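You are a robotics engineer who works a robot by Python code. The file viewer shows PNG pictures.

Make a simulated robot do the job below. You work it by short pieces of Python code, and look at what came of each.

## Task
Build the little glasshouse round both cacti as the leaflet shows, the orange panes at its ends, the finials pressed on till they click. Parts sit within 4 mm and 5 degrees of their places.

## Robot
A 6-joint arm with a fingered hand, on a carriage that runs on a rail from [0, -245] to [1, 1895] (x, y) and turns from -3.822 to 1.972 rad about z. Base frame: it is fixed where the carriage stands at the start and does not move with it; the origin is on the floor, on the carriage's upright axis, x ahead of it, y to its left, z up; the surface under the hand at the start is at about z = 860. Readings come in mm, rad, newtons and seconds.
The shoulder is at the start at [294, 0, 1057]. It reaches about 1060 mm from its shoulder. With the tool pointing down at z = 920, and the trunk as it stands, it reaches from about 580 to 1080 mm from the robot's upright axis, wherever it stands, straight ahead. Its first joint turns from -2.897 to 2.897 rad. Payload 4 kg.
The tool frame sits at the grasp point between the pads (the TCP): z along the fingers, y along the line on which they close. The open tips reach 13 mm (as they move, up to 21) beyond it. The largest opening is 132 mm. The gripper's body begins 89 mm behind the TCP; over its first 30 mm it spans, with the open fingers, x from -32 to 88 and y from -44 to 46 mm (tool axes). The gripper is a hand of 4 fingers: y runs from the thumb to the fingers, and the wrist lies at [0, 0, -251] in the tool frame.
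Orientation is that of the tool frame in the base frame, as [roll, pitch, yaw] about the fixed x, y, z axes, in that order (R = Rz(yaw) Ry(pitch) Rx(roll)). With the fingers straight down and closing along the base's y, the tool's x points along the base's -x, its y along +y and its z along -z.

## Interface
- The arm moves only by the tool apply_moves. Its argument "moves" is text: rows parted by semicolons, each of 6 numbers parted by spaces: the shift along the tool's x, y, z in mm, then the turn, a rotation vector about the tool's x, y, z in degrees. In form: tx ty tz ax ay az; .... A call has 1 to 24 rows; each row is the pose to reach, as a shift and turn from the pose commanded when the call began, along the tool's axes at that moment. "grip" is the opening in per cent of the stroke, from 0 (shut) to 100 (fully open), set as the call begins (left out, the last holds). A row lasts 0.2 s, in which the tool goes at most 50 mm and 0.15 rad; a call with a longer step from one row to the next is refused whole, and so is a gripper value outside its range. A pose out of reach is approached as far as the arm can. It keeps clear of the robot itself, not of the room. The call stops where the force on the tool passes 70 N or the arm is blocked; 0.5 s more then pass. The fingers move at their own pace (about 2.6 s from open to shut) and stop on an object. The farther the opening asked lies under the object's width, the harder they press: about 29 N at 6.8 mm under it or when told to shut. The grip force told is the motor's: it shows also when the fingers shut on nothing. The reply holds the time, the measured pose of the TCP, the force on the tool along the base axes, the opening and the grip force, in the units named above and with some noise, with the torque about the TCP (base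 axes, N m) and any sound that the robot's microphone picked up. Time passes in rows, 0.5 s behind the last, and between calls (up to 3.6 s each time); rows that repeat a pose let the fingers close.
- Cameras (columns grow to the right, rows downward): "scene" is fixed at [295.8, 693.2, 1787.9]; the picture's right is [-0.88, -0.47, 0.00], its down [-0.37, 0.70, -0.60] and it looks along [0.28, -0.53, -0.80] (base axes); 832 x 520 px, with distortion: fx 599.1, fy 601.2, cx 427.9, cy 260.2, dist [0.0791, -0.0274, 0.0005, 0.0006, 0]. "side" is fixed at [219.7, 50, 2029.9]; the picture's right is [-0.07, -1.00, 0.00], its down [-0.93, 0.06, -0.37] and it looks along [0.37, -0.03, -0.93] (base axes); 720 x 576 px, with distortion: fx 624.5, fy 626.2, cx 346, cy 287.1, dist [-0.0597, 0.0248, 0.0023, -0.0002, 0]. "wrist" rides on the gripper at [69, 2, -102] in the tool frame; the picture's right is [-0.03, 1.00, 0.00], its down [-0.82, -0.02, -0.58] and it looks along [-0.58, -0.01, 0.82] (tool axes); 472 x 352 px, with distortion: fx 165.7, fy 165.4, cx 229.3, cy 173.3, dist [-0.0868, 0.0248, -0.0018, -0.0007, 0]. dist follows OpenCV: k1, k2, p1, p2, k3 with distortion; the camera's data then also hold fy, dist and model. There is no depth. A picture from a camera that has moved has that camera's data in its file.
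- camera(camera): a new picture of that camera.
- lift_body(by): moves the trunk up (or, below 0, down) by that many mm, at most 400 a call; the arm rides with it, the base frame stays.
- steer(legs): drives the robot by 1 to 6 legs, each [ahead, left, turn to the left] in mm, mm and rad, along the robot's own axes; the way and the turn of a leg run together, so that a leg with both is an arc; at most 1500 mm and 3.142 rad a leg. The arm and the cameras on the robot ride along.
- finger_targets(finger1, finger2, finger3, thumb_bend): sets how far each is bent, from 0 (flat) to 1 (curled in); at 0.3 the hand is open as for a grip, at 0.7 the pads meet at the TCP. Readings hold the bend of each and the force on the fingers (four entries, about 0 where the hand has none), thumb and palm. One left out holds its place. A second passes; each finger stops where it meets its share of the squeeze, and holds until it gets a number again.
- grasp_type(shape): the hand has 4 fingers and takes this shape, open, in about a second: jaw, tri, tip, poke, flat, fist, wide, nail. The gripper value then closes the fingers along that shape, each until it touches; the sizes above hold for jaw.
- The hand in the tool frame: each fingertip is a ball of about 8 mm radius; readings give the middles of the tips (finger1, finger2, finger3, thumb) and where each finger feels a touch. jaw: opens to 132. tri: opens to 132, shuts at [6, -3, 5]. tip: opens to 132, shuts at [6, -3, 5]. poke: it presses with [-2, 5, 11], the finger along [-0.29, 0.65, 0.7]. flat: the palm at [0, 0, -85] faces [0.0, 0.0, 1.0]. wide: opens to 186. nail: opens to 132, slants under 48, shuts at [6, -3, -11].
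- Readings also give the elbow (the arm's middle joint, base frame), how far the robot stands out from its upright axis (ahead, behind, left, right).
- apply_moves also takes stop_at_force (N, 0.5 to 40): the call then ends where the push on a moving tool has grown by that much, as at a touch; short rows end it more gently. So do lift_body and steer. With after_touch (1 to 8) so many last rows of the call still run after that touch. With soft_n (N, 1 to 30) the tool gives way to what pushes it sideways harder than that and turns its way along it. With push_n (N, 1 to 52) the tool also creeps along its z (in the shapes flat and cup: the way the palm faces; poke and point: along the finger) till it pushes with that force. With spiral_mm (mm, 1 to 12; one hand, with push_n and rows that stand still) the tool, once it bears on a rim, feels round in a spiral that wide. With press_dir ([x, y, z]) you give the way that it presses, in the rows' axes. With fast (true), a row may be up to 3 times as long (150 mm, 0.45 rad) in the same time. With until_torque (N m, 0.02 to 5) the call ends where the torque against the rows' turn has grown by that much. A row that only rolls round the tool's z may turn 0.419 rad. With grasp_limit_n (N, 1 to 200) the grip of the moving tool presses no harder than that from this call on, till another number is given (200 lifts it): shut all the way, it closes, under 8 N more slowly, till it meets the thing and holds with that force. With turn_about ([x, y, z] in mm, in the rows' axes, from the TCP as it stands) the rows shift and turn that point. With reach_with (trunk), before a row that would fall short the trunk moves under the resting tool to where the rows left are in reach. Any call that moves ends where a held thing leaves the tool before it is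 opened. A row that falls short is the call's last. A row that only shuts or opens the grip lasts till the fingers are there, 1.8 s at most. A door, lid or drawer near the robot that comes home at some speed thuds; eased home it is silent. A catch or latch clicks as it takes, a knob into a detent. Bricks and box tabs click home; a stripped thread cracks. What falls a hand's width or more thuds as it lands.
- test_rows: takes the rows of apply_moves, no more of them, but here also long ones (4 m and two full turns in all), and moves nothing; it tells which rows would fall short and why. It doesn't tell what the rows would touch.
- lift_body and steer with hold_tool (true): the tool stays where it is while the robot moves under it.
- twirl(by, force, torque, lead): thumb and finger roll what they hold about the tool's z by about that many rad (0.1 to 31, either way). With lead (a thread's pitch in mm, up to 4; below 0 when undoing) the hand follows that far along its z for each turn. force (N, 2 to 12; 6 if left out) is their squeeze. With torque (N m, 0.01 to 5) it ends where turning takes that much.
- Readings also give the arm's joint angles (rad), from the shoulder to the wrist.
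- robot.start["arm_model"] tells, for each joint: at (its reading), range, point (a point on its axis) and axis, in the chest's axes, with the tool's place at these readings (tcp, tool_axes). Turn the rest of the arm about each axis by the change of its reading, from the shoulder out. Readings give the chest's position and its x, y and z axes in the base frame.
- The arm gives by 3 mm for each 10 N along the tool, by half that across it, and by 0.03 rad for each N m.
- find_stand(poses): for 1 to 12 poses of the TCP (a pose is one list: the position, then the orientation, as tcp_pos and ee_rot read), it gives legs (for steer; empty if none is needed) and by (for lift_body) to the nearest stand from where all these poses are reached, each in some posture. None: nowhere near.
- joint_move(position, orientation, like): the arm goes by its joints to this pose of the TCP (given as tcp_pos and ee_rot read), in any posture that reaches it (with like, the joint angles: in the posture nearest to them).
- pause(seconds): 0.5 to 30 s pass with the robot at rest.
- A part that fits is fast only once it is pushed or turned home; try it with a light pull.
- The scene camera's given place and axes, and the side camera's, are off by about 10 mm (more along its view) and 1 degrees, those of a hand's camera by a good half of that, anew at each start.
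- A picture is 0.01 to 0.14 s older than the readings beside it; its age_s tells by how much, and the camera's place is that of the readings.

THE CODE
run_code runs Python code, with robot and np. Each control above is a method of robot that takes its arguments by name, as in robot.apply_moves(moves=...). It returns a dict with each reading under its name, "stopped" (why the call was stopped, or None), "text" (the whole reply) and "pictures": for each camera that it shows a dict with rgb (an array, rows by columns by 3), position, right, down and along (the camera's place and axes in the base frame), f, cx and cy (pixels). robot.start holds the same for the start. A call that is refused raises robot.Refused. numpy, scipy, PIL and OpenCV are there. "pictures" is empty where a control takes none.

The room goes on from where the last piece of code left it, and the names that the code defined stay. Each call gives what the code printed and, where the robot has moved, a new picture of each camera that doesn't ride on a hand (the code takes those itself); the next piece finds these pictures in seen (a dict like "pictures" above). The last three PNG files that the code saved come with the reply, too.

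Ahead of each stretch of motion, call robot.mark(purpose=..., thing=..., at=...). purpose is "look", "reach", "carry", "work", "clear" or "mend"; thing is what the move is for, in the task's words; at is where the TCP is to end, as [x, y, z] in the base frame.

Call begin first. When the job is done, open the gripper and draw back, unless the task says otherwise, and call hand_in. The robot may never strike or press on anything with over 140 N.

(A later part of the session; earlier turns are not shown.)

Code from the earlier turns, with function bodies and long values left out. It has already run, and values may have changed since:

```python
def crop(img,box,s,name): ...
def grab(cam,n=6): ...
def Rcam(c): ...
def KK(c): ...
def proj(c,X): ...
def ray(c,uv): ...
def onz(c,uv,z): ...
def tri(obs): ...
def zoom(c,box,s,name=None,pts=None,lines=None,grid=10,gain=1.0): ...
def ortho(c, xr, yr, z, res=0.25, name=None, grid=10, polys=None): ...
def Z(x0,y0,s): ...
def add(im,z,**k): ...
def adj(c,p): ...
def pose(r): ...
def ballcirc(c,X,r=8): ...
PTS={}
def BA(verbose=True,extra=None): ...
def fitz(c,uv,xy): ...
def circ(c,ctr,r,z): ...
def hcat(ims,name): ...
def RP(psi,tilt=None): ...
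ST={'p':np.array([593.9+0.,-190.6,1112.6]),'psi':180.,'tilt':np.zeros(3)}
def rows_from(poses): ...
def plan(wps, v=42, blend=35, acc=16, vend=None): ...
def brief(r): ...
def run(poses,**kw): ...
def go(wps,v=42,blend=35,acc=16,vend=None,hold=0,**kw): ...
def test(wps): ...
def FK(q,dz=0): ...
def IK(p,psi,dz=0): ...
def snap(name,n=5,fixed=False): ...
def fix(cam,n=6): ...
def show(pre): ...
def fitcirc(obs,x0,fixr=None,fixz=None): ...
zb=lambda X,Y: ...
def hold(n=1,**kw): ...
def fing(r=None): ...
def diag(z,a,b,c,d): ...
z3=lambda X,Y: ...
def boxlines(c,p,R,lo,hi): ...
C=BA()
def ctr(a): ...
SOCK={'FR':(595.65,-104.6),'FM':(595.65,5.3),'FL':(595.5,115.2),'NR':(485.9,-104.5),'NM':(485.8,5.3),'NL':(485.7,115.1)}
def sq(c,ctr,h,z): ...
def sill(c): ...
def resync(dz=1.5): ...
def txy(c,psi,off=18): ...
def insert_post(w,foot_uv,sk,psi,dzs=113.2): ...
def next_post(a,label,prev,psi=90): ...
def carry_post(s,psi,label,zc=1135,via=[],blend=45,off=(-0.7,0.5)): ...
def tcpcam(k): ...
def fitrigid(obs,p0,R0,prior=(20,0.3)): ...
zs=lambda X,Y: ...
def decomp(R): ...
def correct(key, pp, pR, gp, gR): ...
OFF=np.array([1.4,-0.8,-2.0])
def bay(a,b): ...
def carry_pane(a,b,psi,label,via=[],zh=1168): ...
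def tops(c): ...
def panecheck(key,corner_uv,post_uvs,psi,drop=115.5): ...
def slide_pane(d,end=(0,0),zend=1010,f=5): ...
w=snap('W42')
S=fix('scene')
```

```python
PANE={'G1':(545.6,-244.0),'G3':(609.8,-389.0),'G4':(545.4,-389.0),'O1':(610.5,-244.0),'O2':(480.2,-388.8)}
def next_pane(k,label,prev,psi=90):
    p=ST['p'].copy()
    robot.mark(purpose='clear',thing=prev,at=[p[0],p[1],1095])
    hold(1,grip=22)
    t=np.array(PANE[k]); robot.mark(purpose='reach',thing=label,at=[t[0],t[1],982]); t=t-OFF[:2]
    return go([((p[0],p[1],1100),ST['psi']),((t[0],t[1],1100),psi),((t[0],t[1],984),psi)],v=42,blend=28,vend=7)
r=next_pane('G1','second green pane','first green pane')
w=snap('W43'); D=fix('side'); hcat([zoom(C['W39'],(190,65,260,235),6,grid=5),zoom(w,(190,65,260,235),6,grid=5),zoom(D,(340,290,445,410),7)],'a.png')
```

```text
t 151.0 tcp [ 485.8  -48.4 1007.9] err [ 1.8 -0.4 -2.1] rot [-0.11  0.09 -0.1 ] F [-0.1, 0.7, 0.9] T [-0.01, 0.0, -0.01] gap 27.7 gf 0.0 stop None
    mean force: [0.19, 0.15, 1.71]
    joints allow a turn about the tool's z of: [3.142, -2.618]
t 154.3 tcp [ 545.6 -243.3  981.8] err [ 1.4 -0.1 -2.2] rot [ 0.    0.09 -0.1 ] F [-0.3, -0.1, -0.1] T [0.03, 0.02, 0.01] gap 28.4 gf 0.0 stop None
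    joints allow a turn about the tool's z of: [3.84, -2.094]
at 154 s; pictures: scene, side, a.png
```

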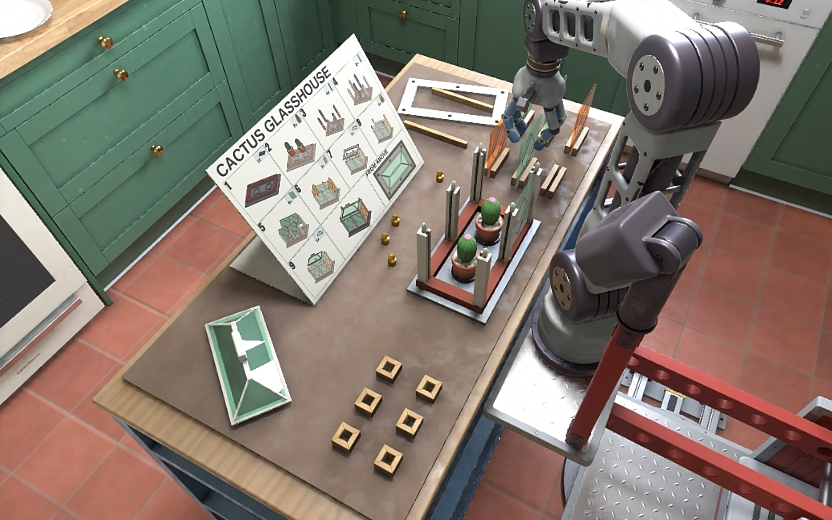

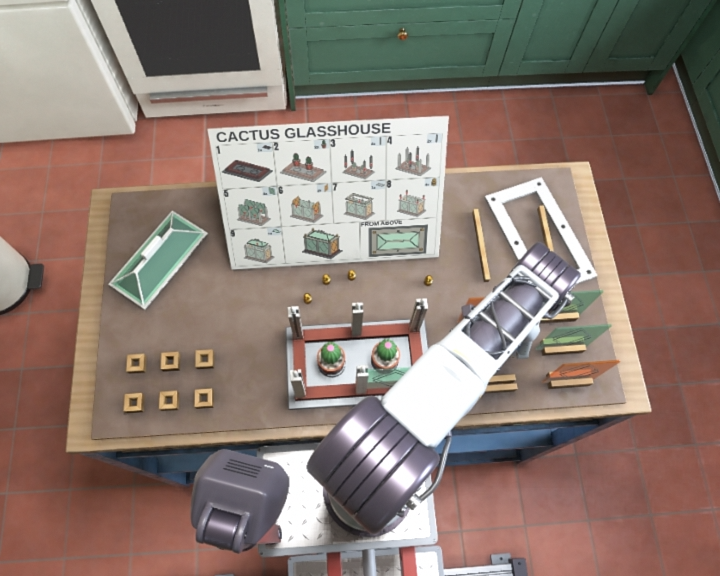

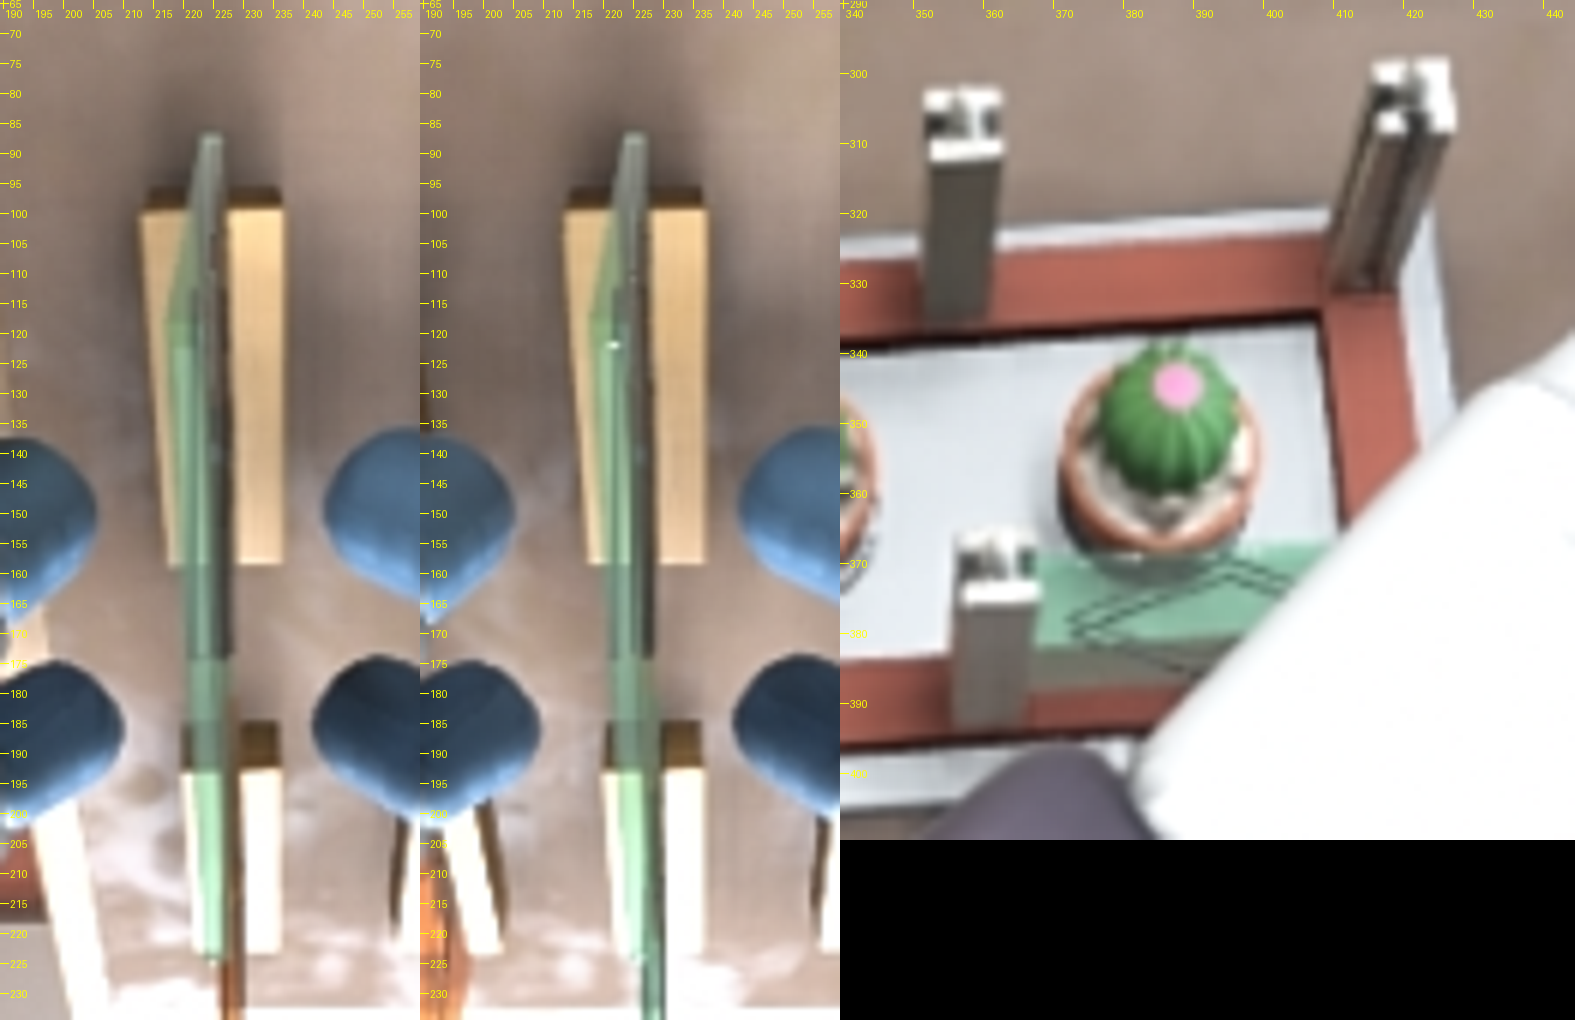

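```python
def grip_pane():
    r=hold(5,grip=0,grasp_limit_n=20); fing(); f=r['finger forces']; assert min(f[0],f[1],f[2],f[4])>4
def pane_view(key):
    w=snap(key); hcat([zoom(w,(200,65,250,235),6,grid=5),zoom(w,(205,66,245,126),17,grid=5)],'a.png'); return w
grip_pane()
r=carry_pane('FR','FM',90,'second green pane')
w=pane_view('W44')
```

```text
t 156.3 tcp [ 545.8 -243.2  981.8] err [ 1.6  0.  -2.2] rot [-0.   -0.03 -0.16] F [0.5, 0.8, 1.0] T [0.04, -0.01, 0.05] gap 0.2 gf 19.8 stop None
    mean force: [0.13, -0.03, 0.11]
    touch: [[19.0, 1.7, 4.6], [-16.9, 1.2, 4.7], [-19.0, -2.5, 5.3], [18.9, -1.8, 4.7]]
    joints allow a turn about the tool's z of: [3.84, -2.094]
jaw [0.71, 0.71, 0.7, 0.7] [19.7, 18.7, 17.0, 0.0, 21.1, 0.0] [[17.5, 7.0, 4.3], [-18.7, 6.3, 4.3], [-18.0, -8.7, 4.9], [18.8, -7.3, 5.3]]
t 159.7 tcp [ 594.9  -49.8 1166.6] err [ 0.6 -0.9 -1.4] rot [-0.17  0.09 -0.16] F [0.0, -0.3, -1.7] T [0.0, -0.01, -0.02] gap 0.2 gf 19.7 stop None
    touch: [[19.8, 1.7, 4.7], [-18.3, 1.1, 4.3], [-19.7, -2.8, 4.1], [18.5, -1.8, 5.5]]
    joints allow a turn about the tool's z of: [3.142, -2.793]
jaw [0.7, 0.71, 0.7, 0.7] [20.1, 19.3, 18.9, 0.0, 20.5, 0.0] [[17.5, 7.0, 4.3], [-18.7, 6.3, 4.3], [-18.5, -6.8, 4.3], [18.8, -7.3, 5.3]]
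at 160 s; pictures: scene, side, a.png
```

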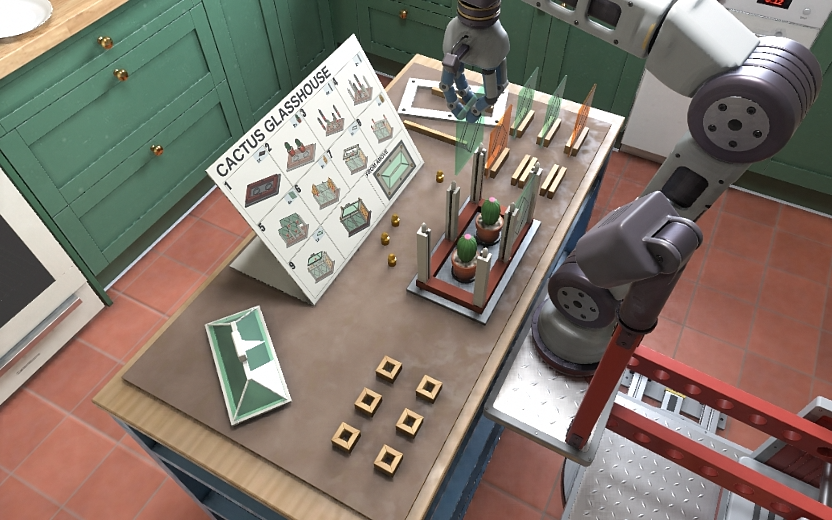

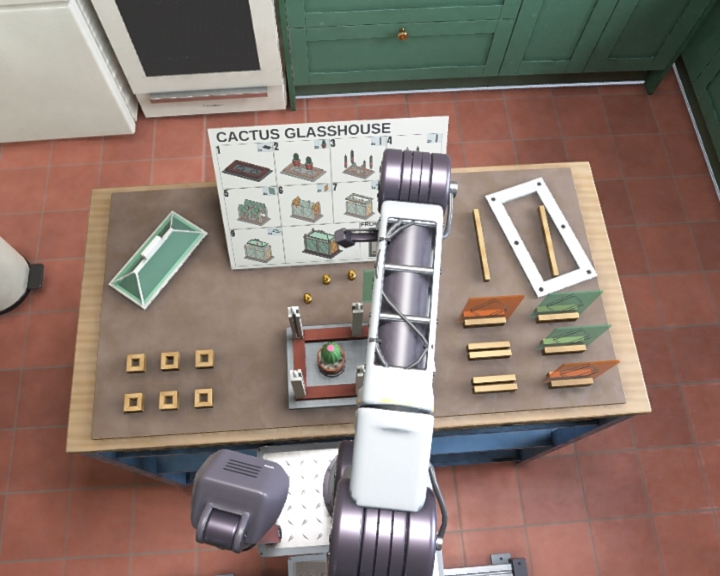

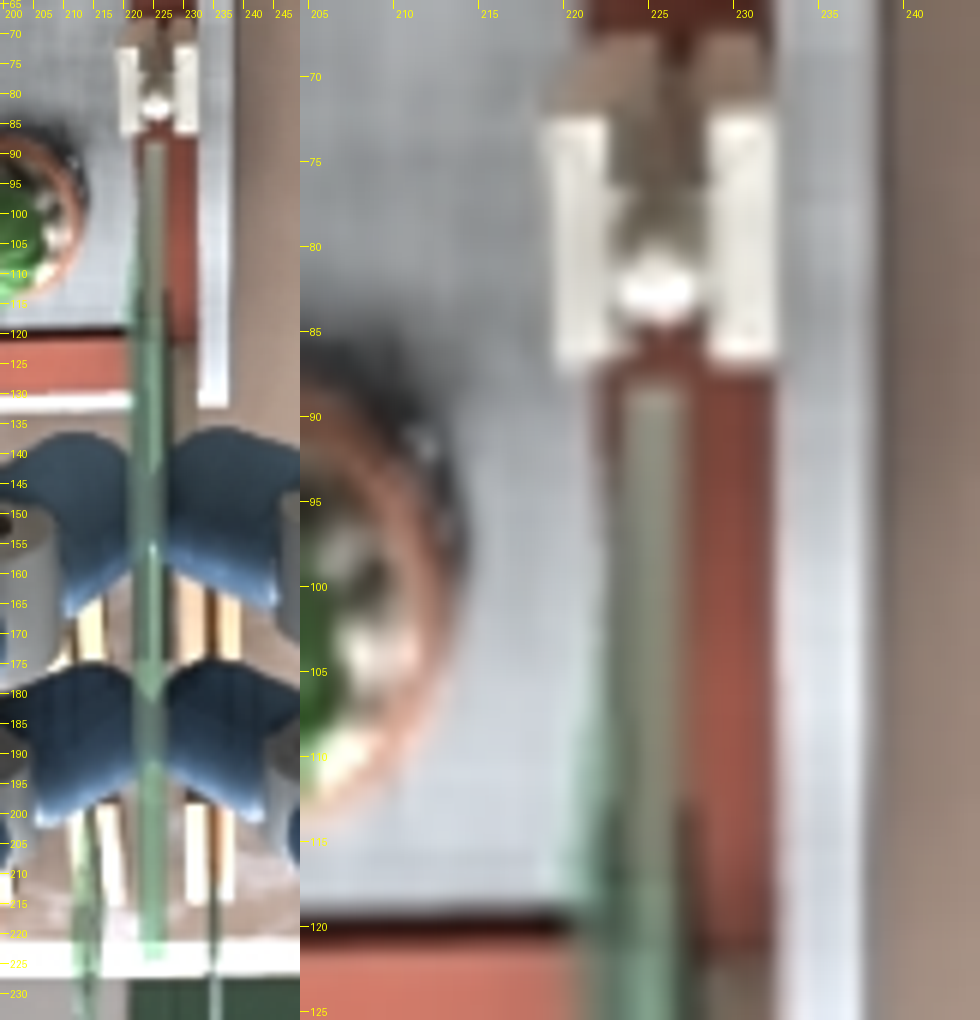

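```python
d=panecheck('W44',(225.3,88.0),[(218.8,72.3),(232.4,72.0),(232.6,86.9),(219.6,87.2)],90,113.5)
d[1]=np.clip(d[1],-1.2,1.2)
r=slide_pane(d,end=(0.3,d[1]*.7))
w=snap('W45'); S=fix('scene')
hcat([zoom(w,(190,65,260,245),6,grid=5),zoom(S,(430,115,510,250),8)],'a.png')
```

```text
corner [ 595.7   -3.9 1052.1] post [[587.0, 12.0, 1026.3], [605.0, 12.0, 1026.3], [605.0, -6.3, 1026.3], [587.1, -6.3, 1026.3]] shift [0.39 1.73]
t 167.1 tcp [ 597.   -48.4 1010.7] err [ 2.5 -0.4  0.7] rot [ 0.11  0.03 -0.22] F [-0.2, 0.5, 0.2] T [0.09, -0.02, -0.02] gap 0.2 gf 19.8 stop stopped in row 21: the force on the tool changed by as much as was asked; the commanded pose now lies on the row's line, as far along as the tool got
    touch: [[18.1, 2.1, 4.7], [-17.7, 2.2, 5.1], [-18.5, -2.1, 4.1], [19.7, -2.3, 5.8]]
    joints allow a turn about the tool's z of: [3.142, -2.793]
    stopped in row 21: the force on the tool changed by as much as was asked; the commanded pose now lies on the row's line, as far along as the tool got
jaw [0.71, 0.71, 0.71, 0.7] [20.4, 19.1, 18.9, 0.1, 20.6, 0.1] [[17.5, 7.0, 4.3], [-18.7, 6.3, 4.3], [-18.5, -6.8, 4.3], [18.8, -7.3, 5.3]]
at 167 s; pictures: scene, side, a.png
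```

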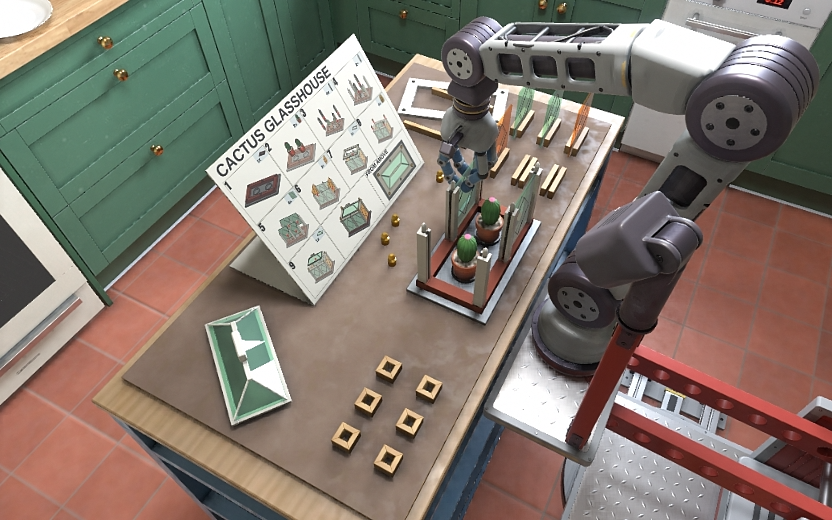

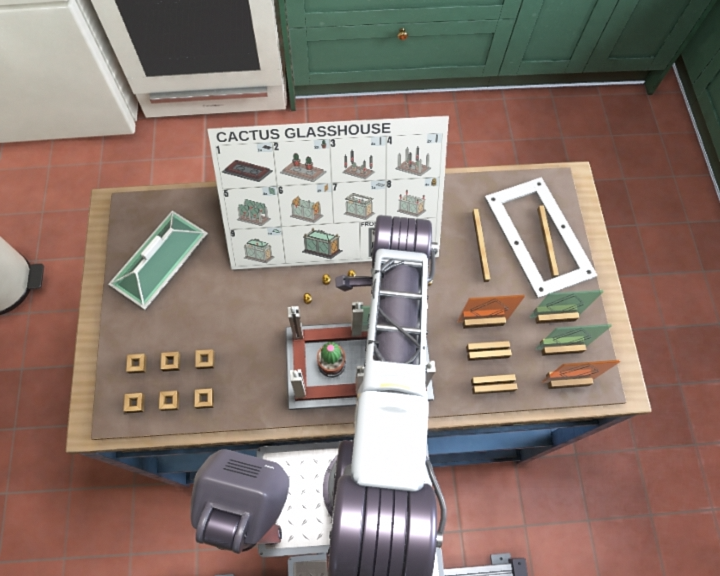

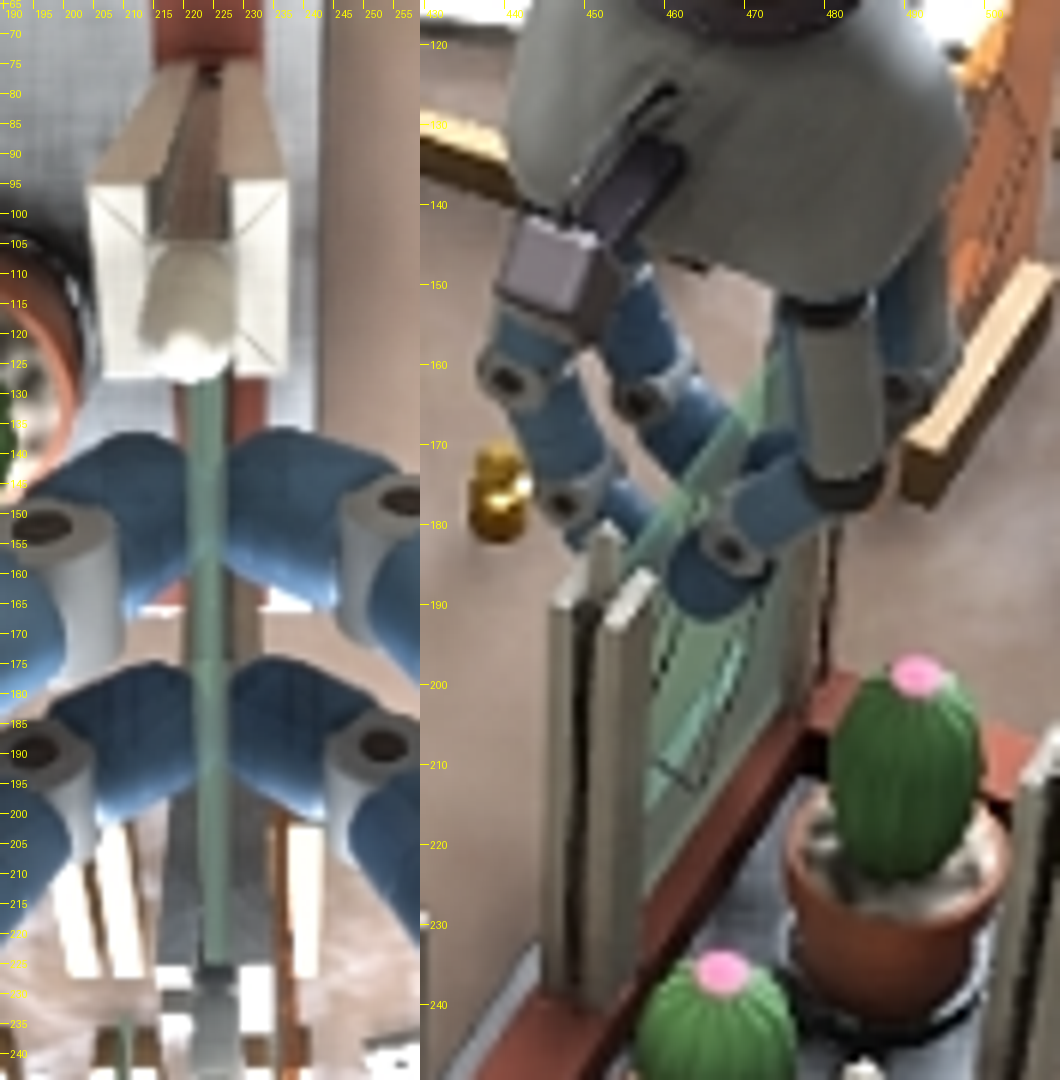

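```python
ST['p'][2]=1011.8
r=next_pane('G3','third green pane','second green pane')
w=snap('W46'); hcat([zoom(C['W39'],(190,65,260,235),6,grid=5),zoom(w,(190,65,260,235),6,grid=5)],'a.png')
zoom(w,(0,0,472,352),3,'b.png',grid=20,pts=proj(w,[PTS[n] for n in PTS if n[0] in 'h']))
```

```text
t 168.7 tcp [ 596.9  -48.4 1010.4] err [ 2.4 -0.4 -1.4] rot [-0.11  0.26 -0.28] F [0.4, 0.5, -0.1] T [0.02, -0.03, 0.01] gap 30.1 gf 0.0 stop None
    mean force: [-0.04, -0.32, 0.84]
    joints allow a turn about the tool's z of: [3.142, -2.793]
t 172.4 tcp [ 609.9 -389.8  981.4] err [ 1.5 -1.6 -2.6] rot [-0.11  0.26 -0.28] F [-1.0, -0.8, 0.2] T [0.02, 0.03, 0.0] gap 30.2 gf 0.0 stop None
    joints allow a turn about the tool's z of: [3.84, -2.094]
at 172 s; pictures: scene, side, a.png, b.png
```

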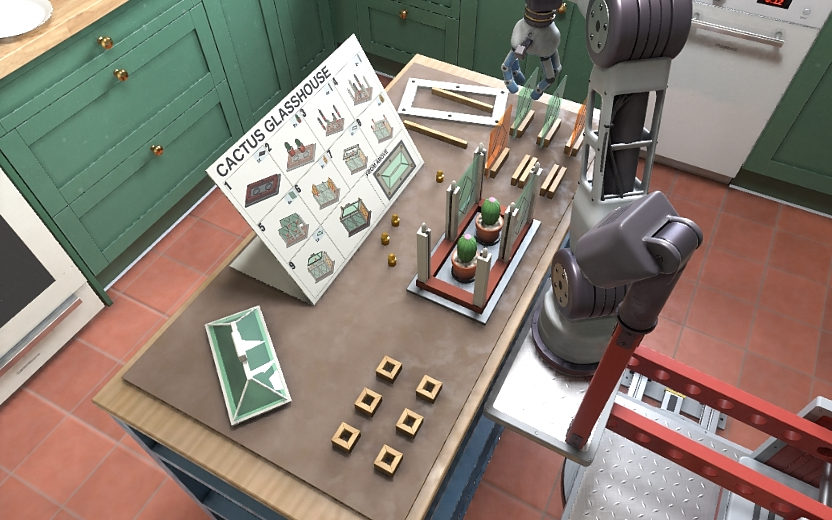

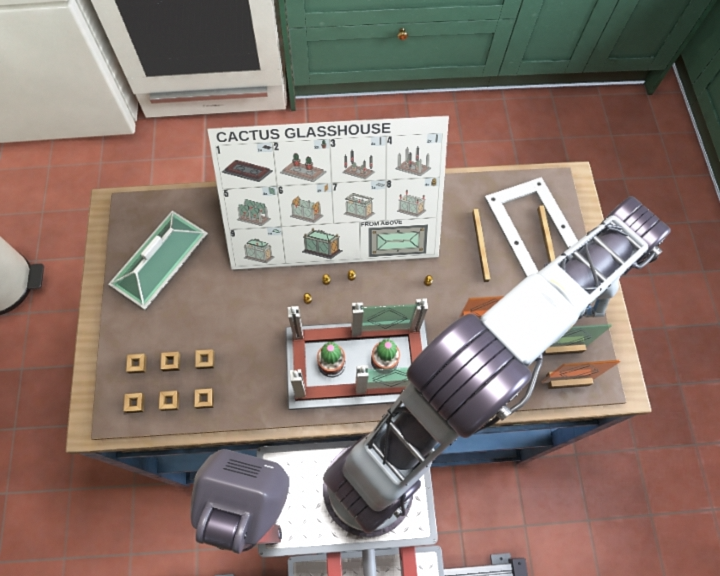

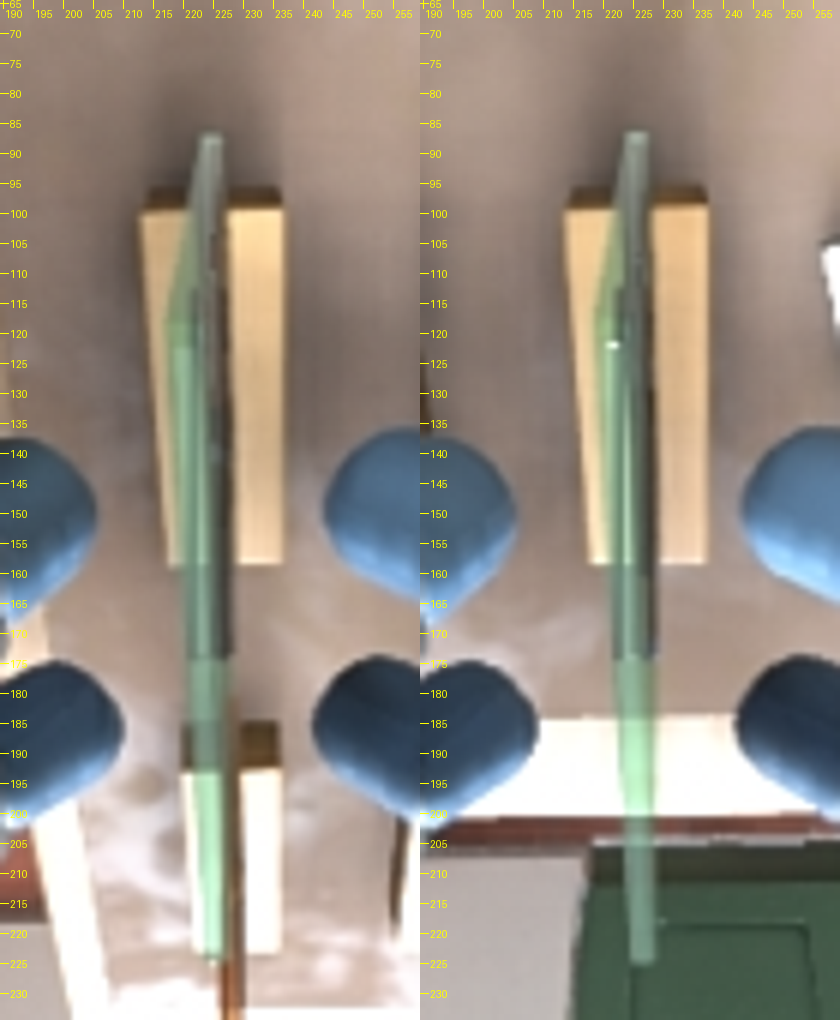

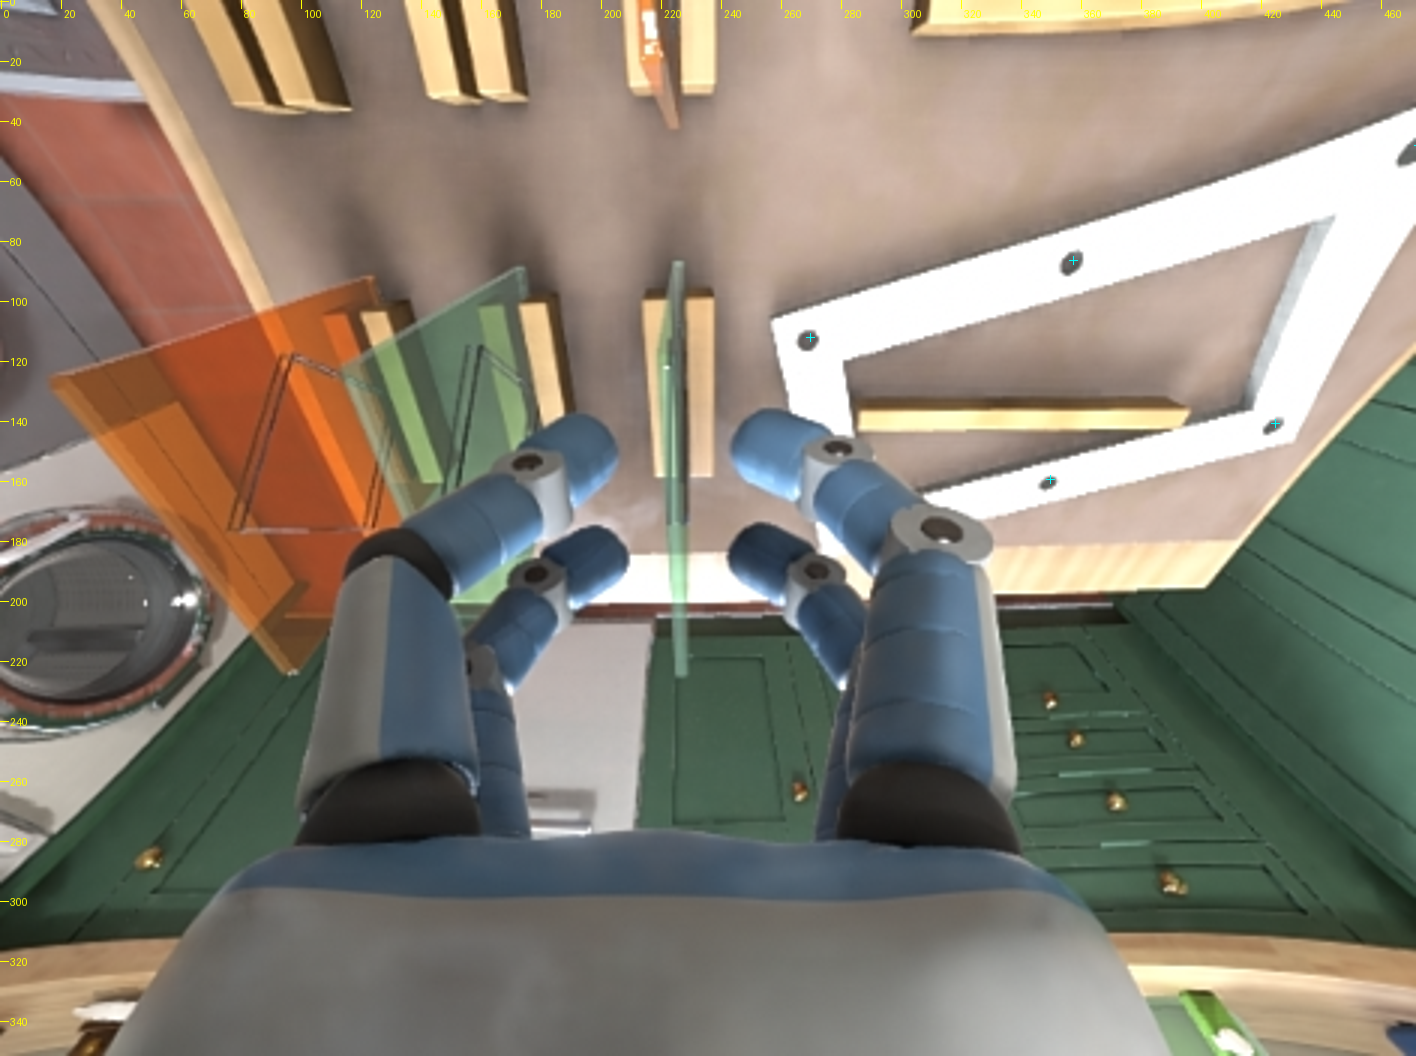

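```python
grip_pane()
r=carry_pane('FM','FL',90,'third green pane')
w=pane_view('W47')
```

```text
t 175.0 tcp [ 609.8 -389.7  981.4] err [ 1.4 -1.5 -2.6] rot [-0.11  0.15 -0.27] F [0.0, -0.1, 0.1] T [-0.01, -0.01, -0.01] gap 1.9 gf 20.4 stop None
    mean force: [-0.11, 0.0, 0.04]
    touch: [[17.6, 0.9, 4.0], [-18.1, 0.9, 5.2], [-18.0, -3.4, 5.1], [18.8, -3.4, 3.7]]
    joints allow a turn about the tool's z of: [3.84, -2.094]
jaw [0.71, 0.71, 0.7, 0.69] [17.5, 18.2, 18.0, 0.0, 17.5, 0.0] [[18.2, 6.1, 3.9], [-17.8, 5.9, 4.7], [-18.2, -7.3, 4.9], [19.3, -6.7, 3.6]]
t 179.5 tcp [ 594.5   59.6 1165.1] err [ 0.3 -1.4 -2.9] rot [-0.11  0.26 -0.28] F [-0.6, 0.5, -1.4] T [-0.03, 0.01, -0.02] gap 1.9 gf 19.6 stop None
    touch: [[18.5, 2.2, 3.4], [-18.5, 2.0, 4.8], [-18.0, -2.1, 5.1], [19.1, -2.1, 3.7]]
    joints allow a turn about the tool's z of: [2.793, -3.142]
jaw [0.71, 0.71, 0.71, 0.69] [17.3, 17.6, 17.7, 0.0, 17.1, 0.0] [[18.2, 6.1, 3.9], [-17.8, 5.9, 4.7], [-18.2, -7.3, 4.9], [19.3, -6.7, 3.6]]
at 180 s; pictures: scene, side, a.png
```

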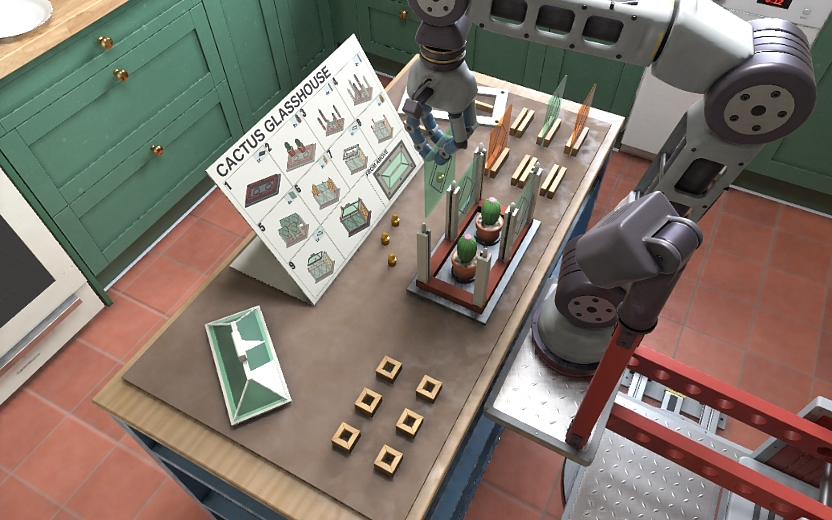

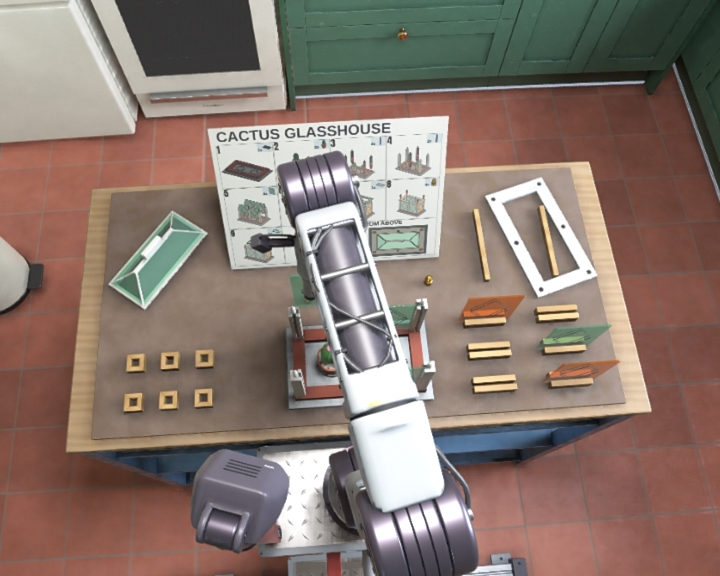

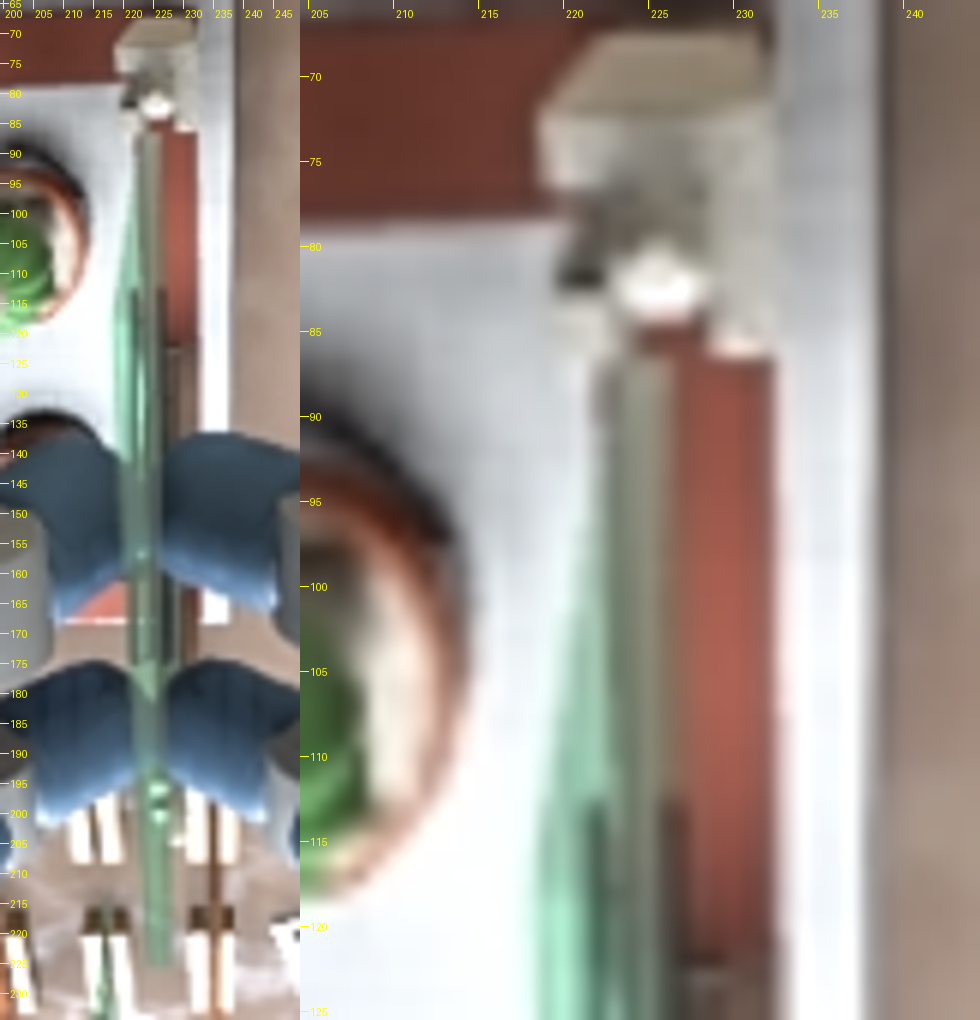

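```python
def topedge(key,f_uv,b_uv):
    w=C[key]; z=tcpcam(key)[0][2]+12; A=onz(w,[f_uv,b_uv],z); v=A[0]-A[1]; R=tcpcam(key)[1]
    vt=R.T@v; print('top edge in tool',np.round((A-tcpcam(key)[0])@R,1).tolist(),'yaw',np.degrees(-np.arctan2(vt[1],vt[0])).round(2))
topedge('W41',(224.6,118),(225.5,224)); topedge('W44',(223.7,118),(225.0,224)); topedge('W47',(221.6,118),(226.0,225))
d=panecheck('W47',(224.8,86.7),[(218.6,72.2),(232.4,71.8),(232.6,86.5),(219.3,86.8)],90,113.5)
hcat([zoom(C[k],(212,105,238,235),8,grid=5) for k in ('W41','W44','W47')],'a.png')
```

```text
top edge in tool [[48.5, 1.9, -12.1], [-52.3, -0.8, -11.9]] yaw -1.54
top edge in tool [[48.5, 1.4, -12.1], [-52.3, -1.3, -11.9]] yaw -1.5
top edge in tool [[48.5, 0.1, -12.1], [-53.8, -0.4, -11.9]] yaw -0.27
corner [ 593.6  108.9 1051.3] post [[585.5, 123.4, 1025.5], [603.7, 123.4, 1025.5], [603.7, 105.4, 1025.5], [585.4, 105.5, 1025.5]] shift [0.92 0.56]
at 180 s; pictures: a.png
```

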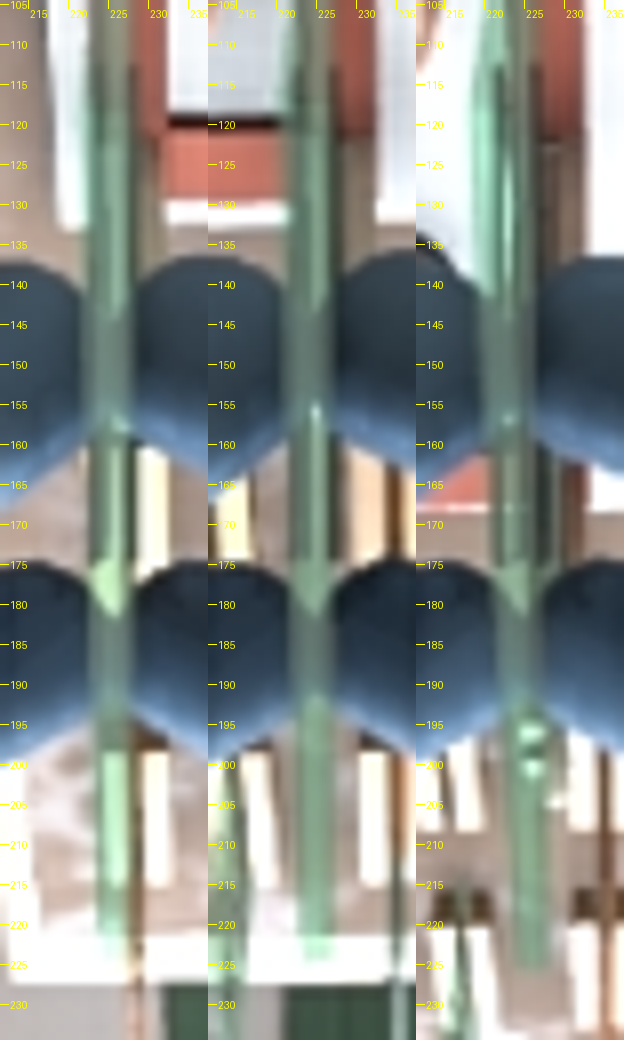

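```python
r=slide_pane(d,end=(0.3,0.3))
w=snap('W48'); S=fix('scene')
hcat([zoom(w,(190,65,260,245),6,grid=5),zoom(S,(400,160,480,295),8)],'a.png')
```

```text
t 186.4 tcp [ 595.4   61.3 1008.1] err [ 0.9 -0.  -1.9] rot [-0.11  0.26 -0.28] F [0.2, -0.3, 0.1] T [0.01, -0.01, -0.02] gap 2.0 gf 19.3 stop None
    touch: [[18.2, 2.1, 4.6], [-17.4, 2.1, 5.9], [-17.7, -2.1, 3.9], [19.0, -1.3, 3.5]]
    joints allow a turn about the tool's z of: [2.793, -3.142]
jaw [0.71, 0.71, 0.71, 0.69] [17.2, 17.9, 18.1, 0.0, 17.2, 0.0] [[18.2, 6.1, 3.9], [-17.8, 5.9, 4.7], [-18.3, -6.9, 4.3], [19.3, -6.7, 3.6]]
at 186 s; pictures: scene, side, a.png
```

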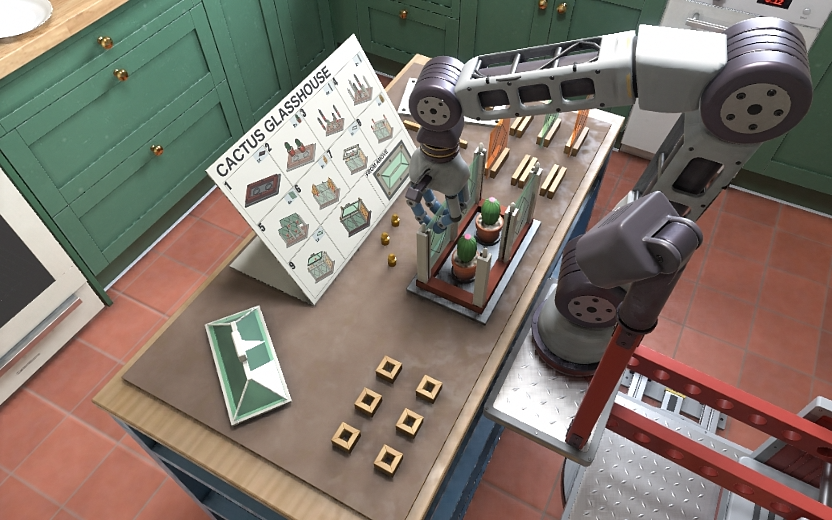

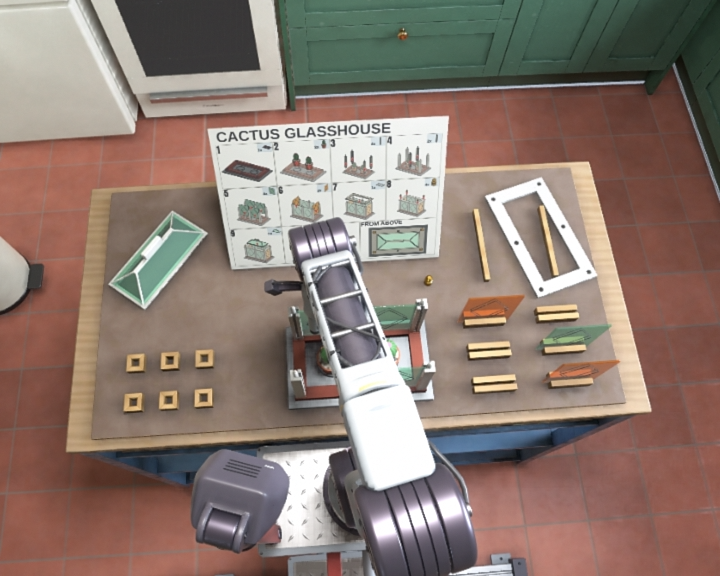

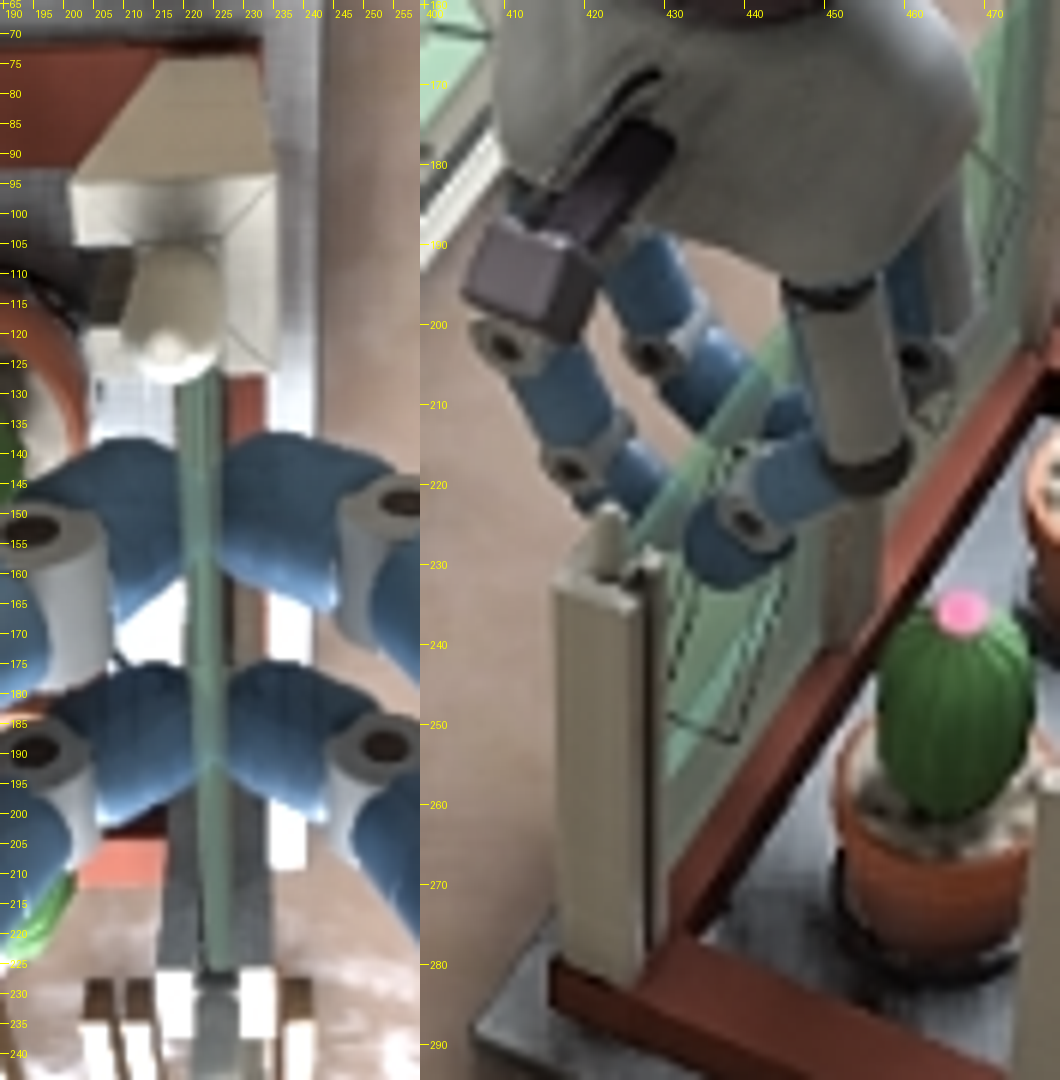

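```python
r=next_pane('G4','fourth green pane','third green pane')
w=snap('W49'); hcat([zoom(C['W39'],(190,65,260,235),6,grid=5),zoom(w,(190,65,260,235),6,grid=5)],'a.png')
```

```text
t 187.7 tcp [ 595.4   61.3 1008. ] err [ 0.9 -0.  -2. ] rot [-0.11  0.26 -0.28] F [-0.3, -0.3, 0.5] T [-0.02, -0.02, -0.01] gap 30.2 gf 0.0 stop None
    mean force: [-0.06, -0.01, 0.59]
    joints allow a turn about the tool's z of: [2.793, -3.142]
t 192.1 tcp [ 544.6 -389.6  982.2] err [ 0.6 -1.4 -1.8] rot [-0.11  0.26 -0.28] F [0.0, -0.8, -0.4] T [0.01, 0.01, -0.01] gap 30.0 gf 0.0 stop None
    joints allow a turn about the tool's z of: [4.014, -1.92]
at 192 s; pictures: scene, side, a.png
```

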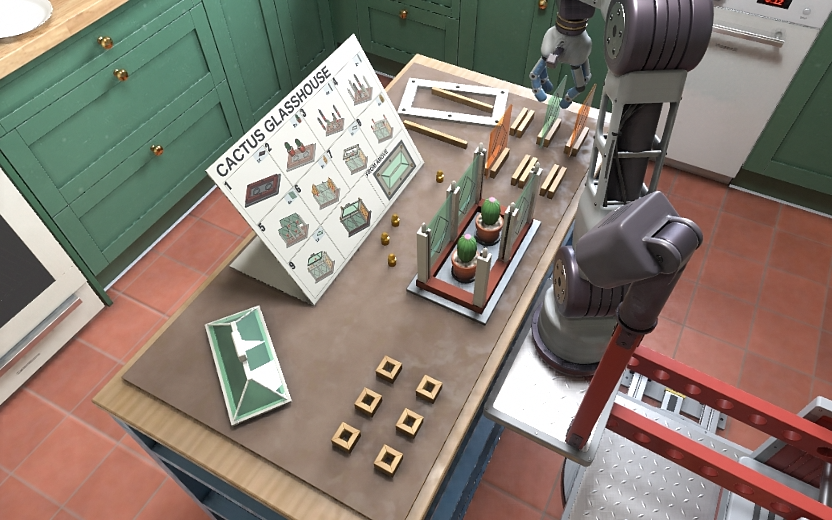

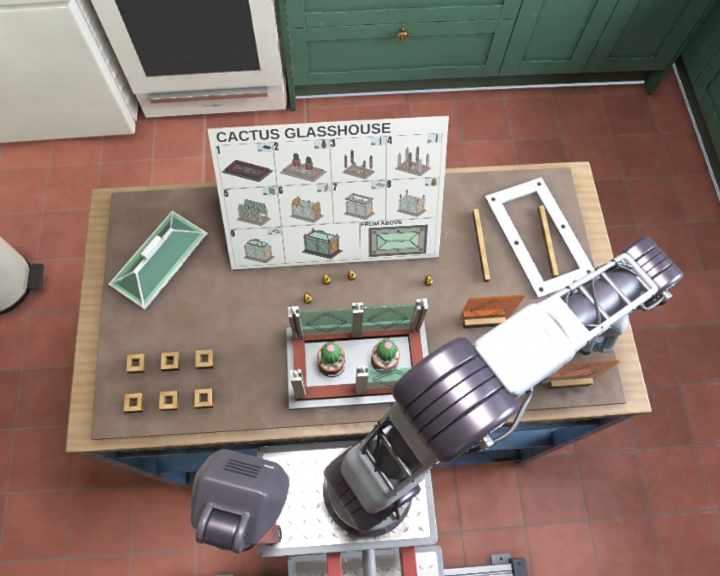

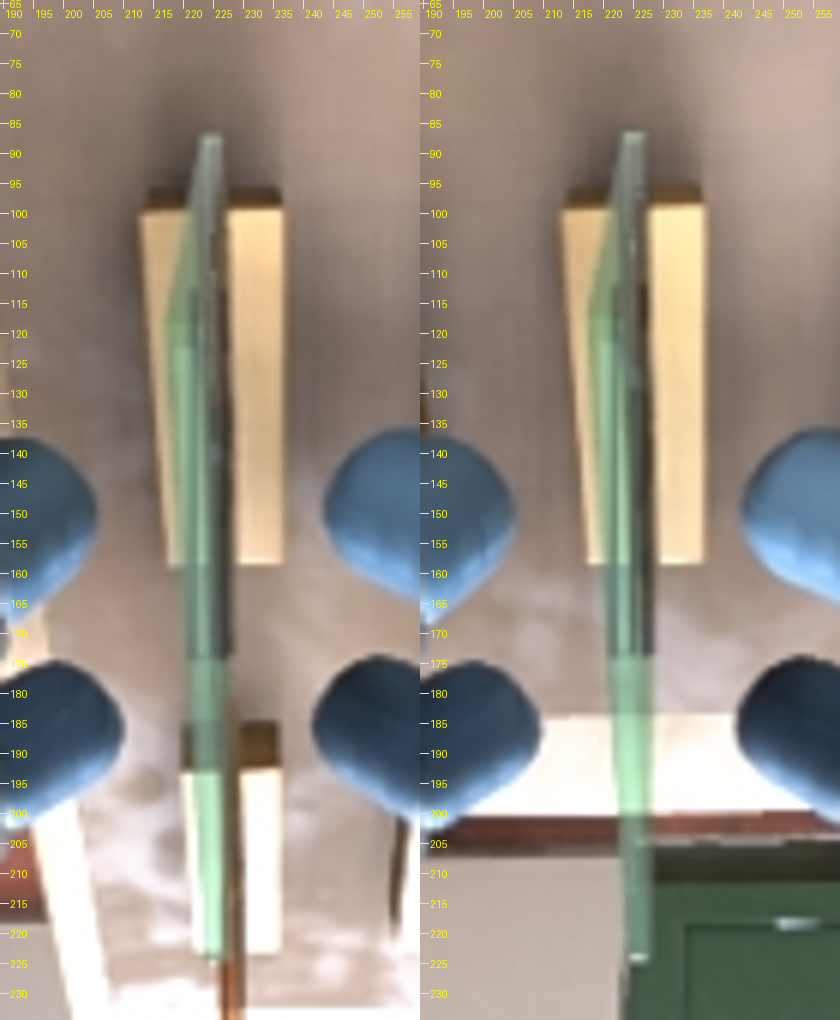

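```python
grip_pane()
r=carry_pane('NM','NL',90,'fourth green pane')
w=pane_view('W50')
```

```text
t 194.6 tcp [ 544.6 -389.4  982. ] err [ 0.6 -1.2 -2. ] rot [-0.11  0.15 -0.27] F [0.3, -0.2, -1.1] T [-0.01, 0.02, 0.01] gap 1.8 gf 19.9 stop None
    mean force: [0.23, -0.01, 0.0]
    touch: [[17.8, 3.5, 3.8], [-17.3, 4.4, 4.0], [-18.4, -0.5, 3.8], [19.8, -0.3, 4.4]]
    joints allow a turn about the tool's z of: [4.014, -1.92]
jaw [0.7, 0.7, 0.71, 0.72] [17.2, 16.7, 16.1, 0.0, 17.6, 0.0] [[18.1, 8.8, 4.3], [-17.8, 8.9, 4.1], [-17.8, -5.2, 4.2], [18.9, -4.3, 3.1]]
t 199.2 tcp [ 485.3   60.5 1165.7] err [ 0.9 -0.5 -2.3] rot [-0.11  0.15 -0.27] F [-0.2, 0.6, -1.6] T [0.01, -0.03, 0.0] gap 1.7 gf 20.3 stop None
    touch: [[18.7, 4.3, 3.4], [-18.1, 4.4, 3.7], [-18.0, 0.0, 4.3], [18.8, 0.3, 3.9]]
    joints allow a turn about the tool's z of: [2.618, -3.316]
jaw [0.7, 0.7, 0.72, 0.72] [17.6, 16.1, 15.9, 0.0, 17.7, 0.0] [[18.1, 8.8, 4.3], [-17.6, 8.4, 3.8], [-17.8, -5.2, 4.2], [18.9, -4.3, 3.1]]
at 199 s; pictures: scene, side, a.png
```

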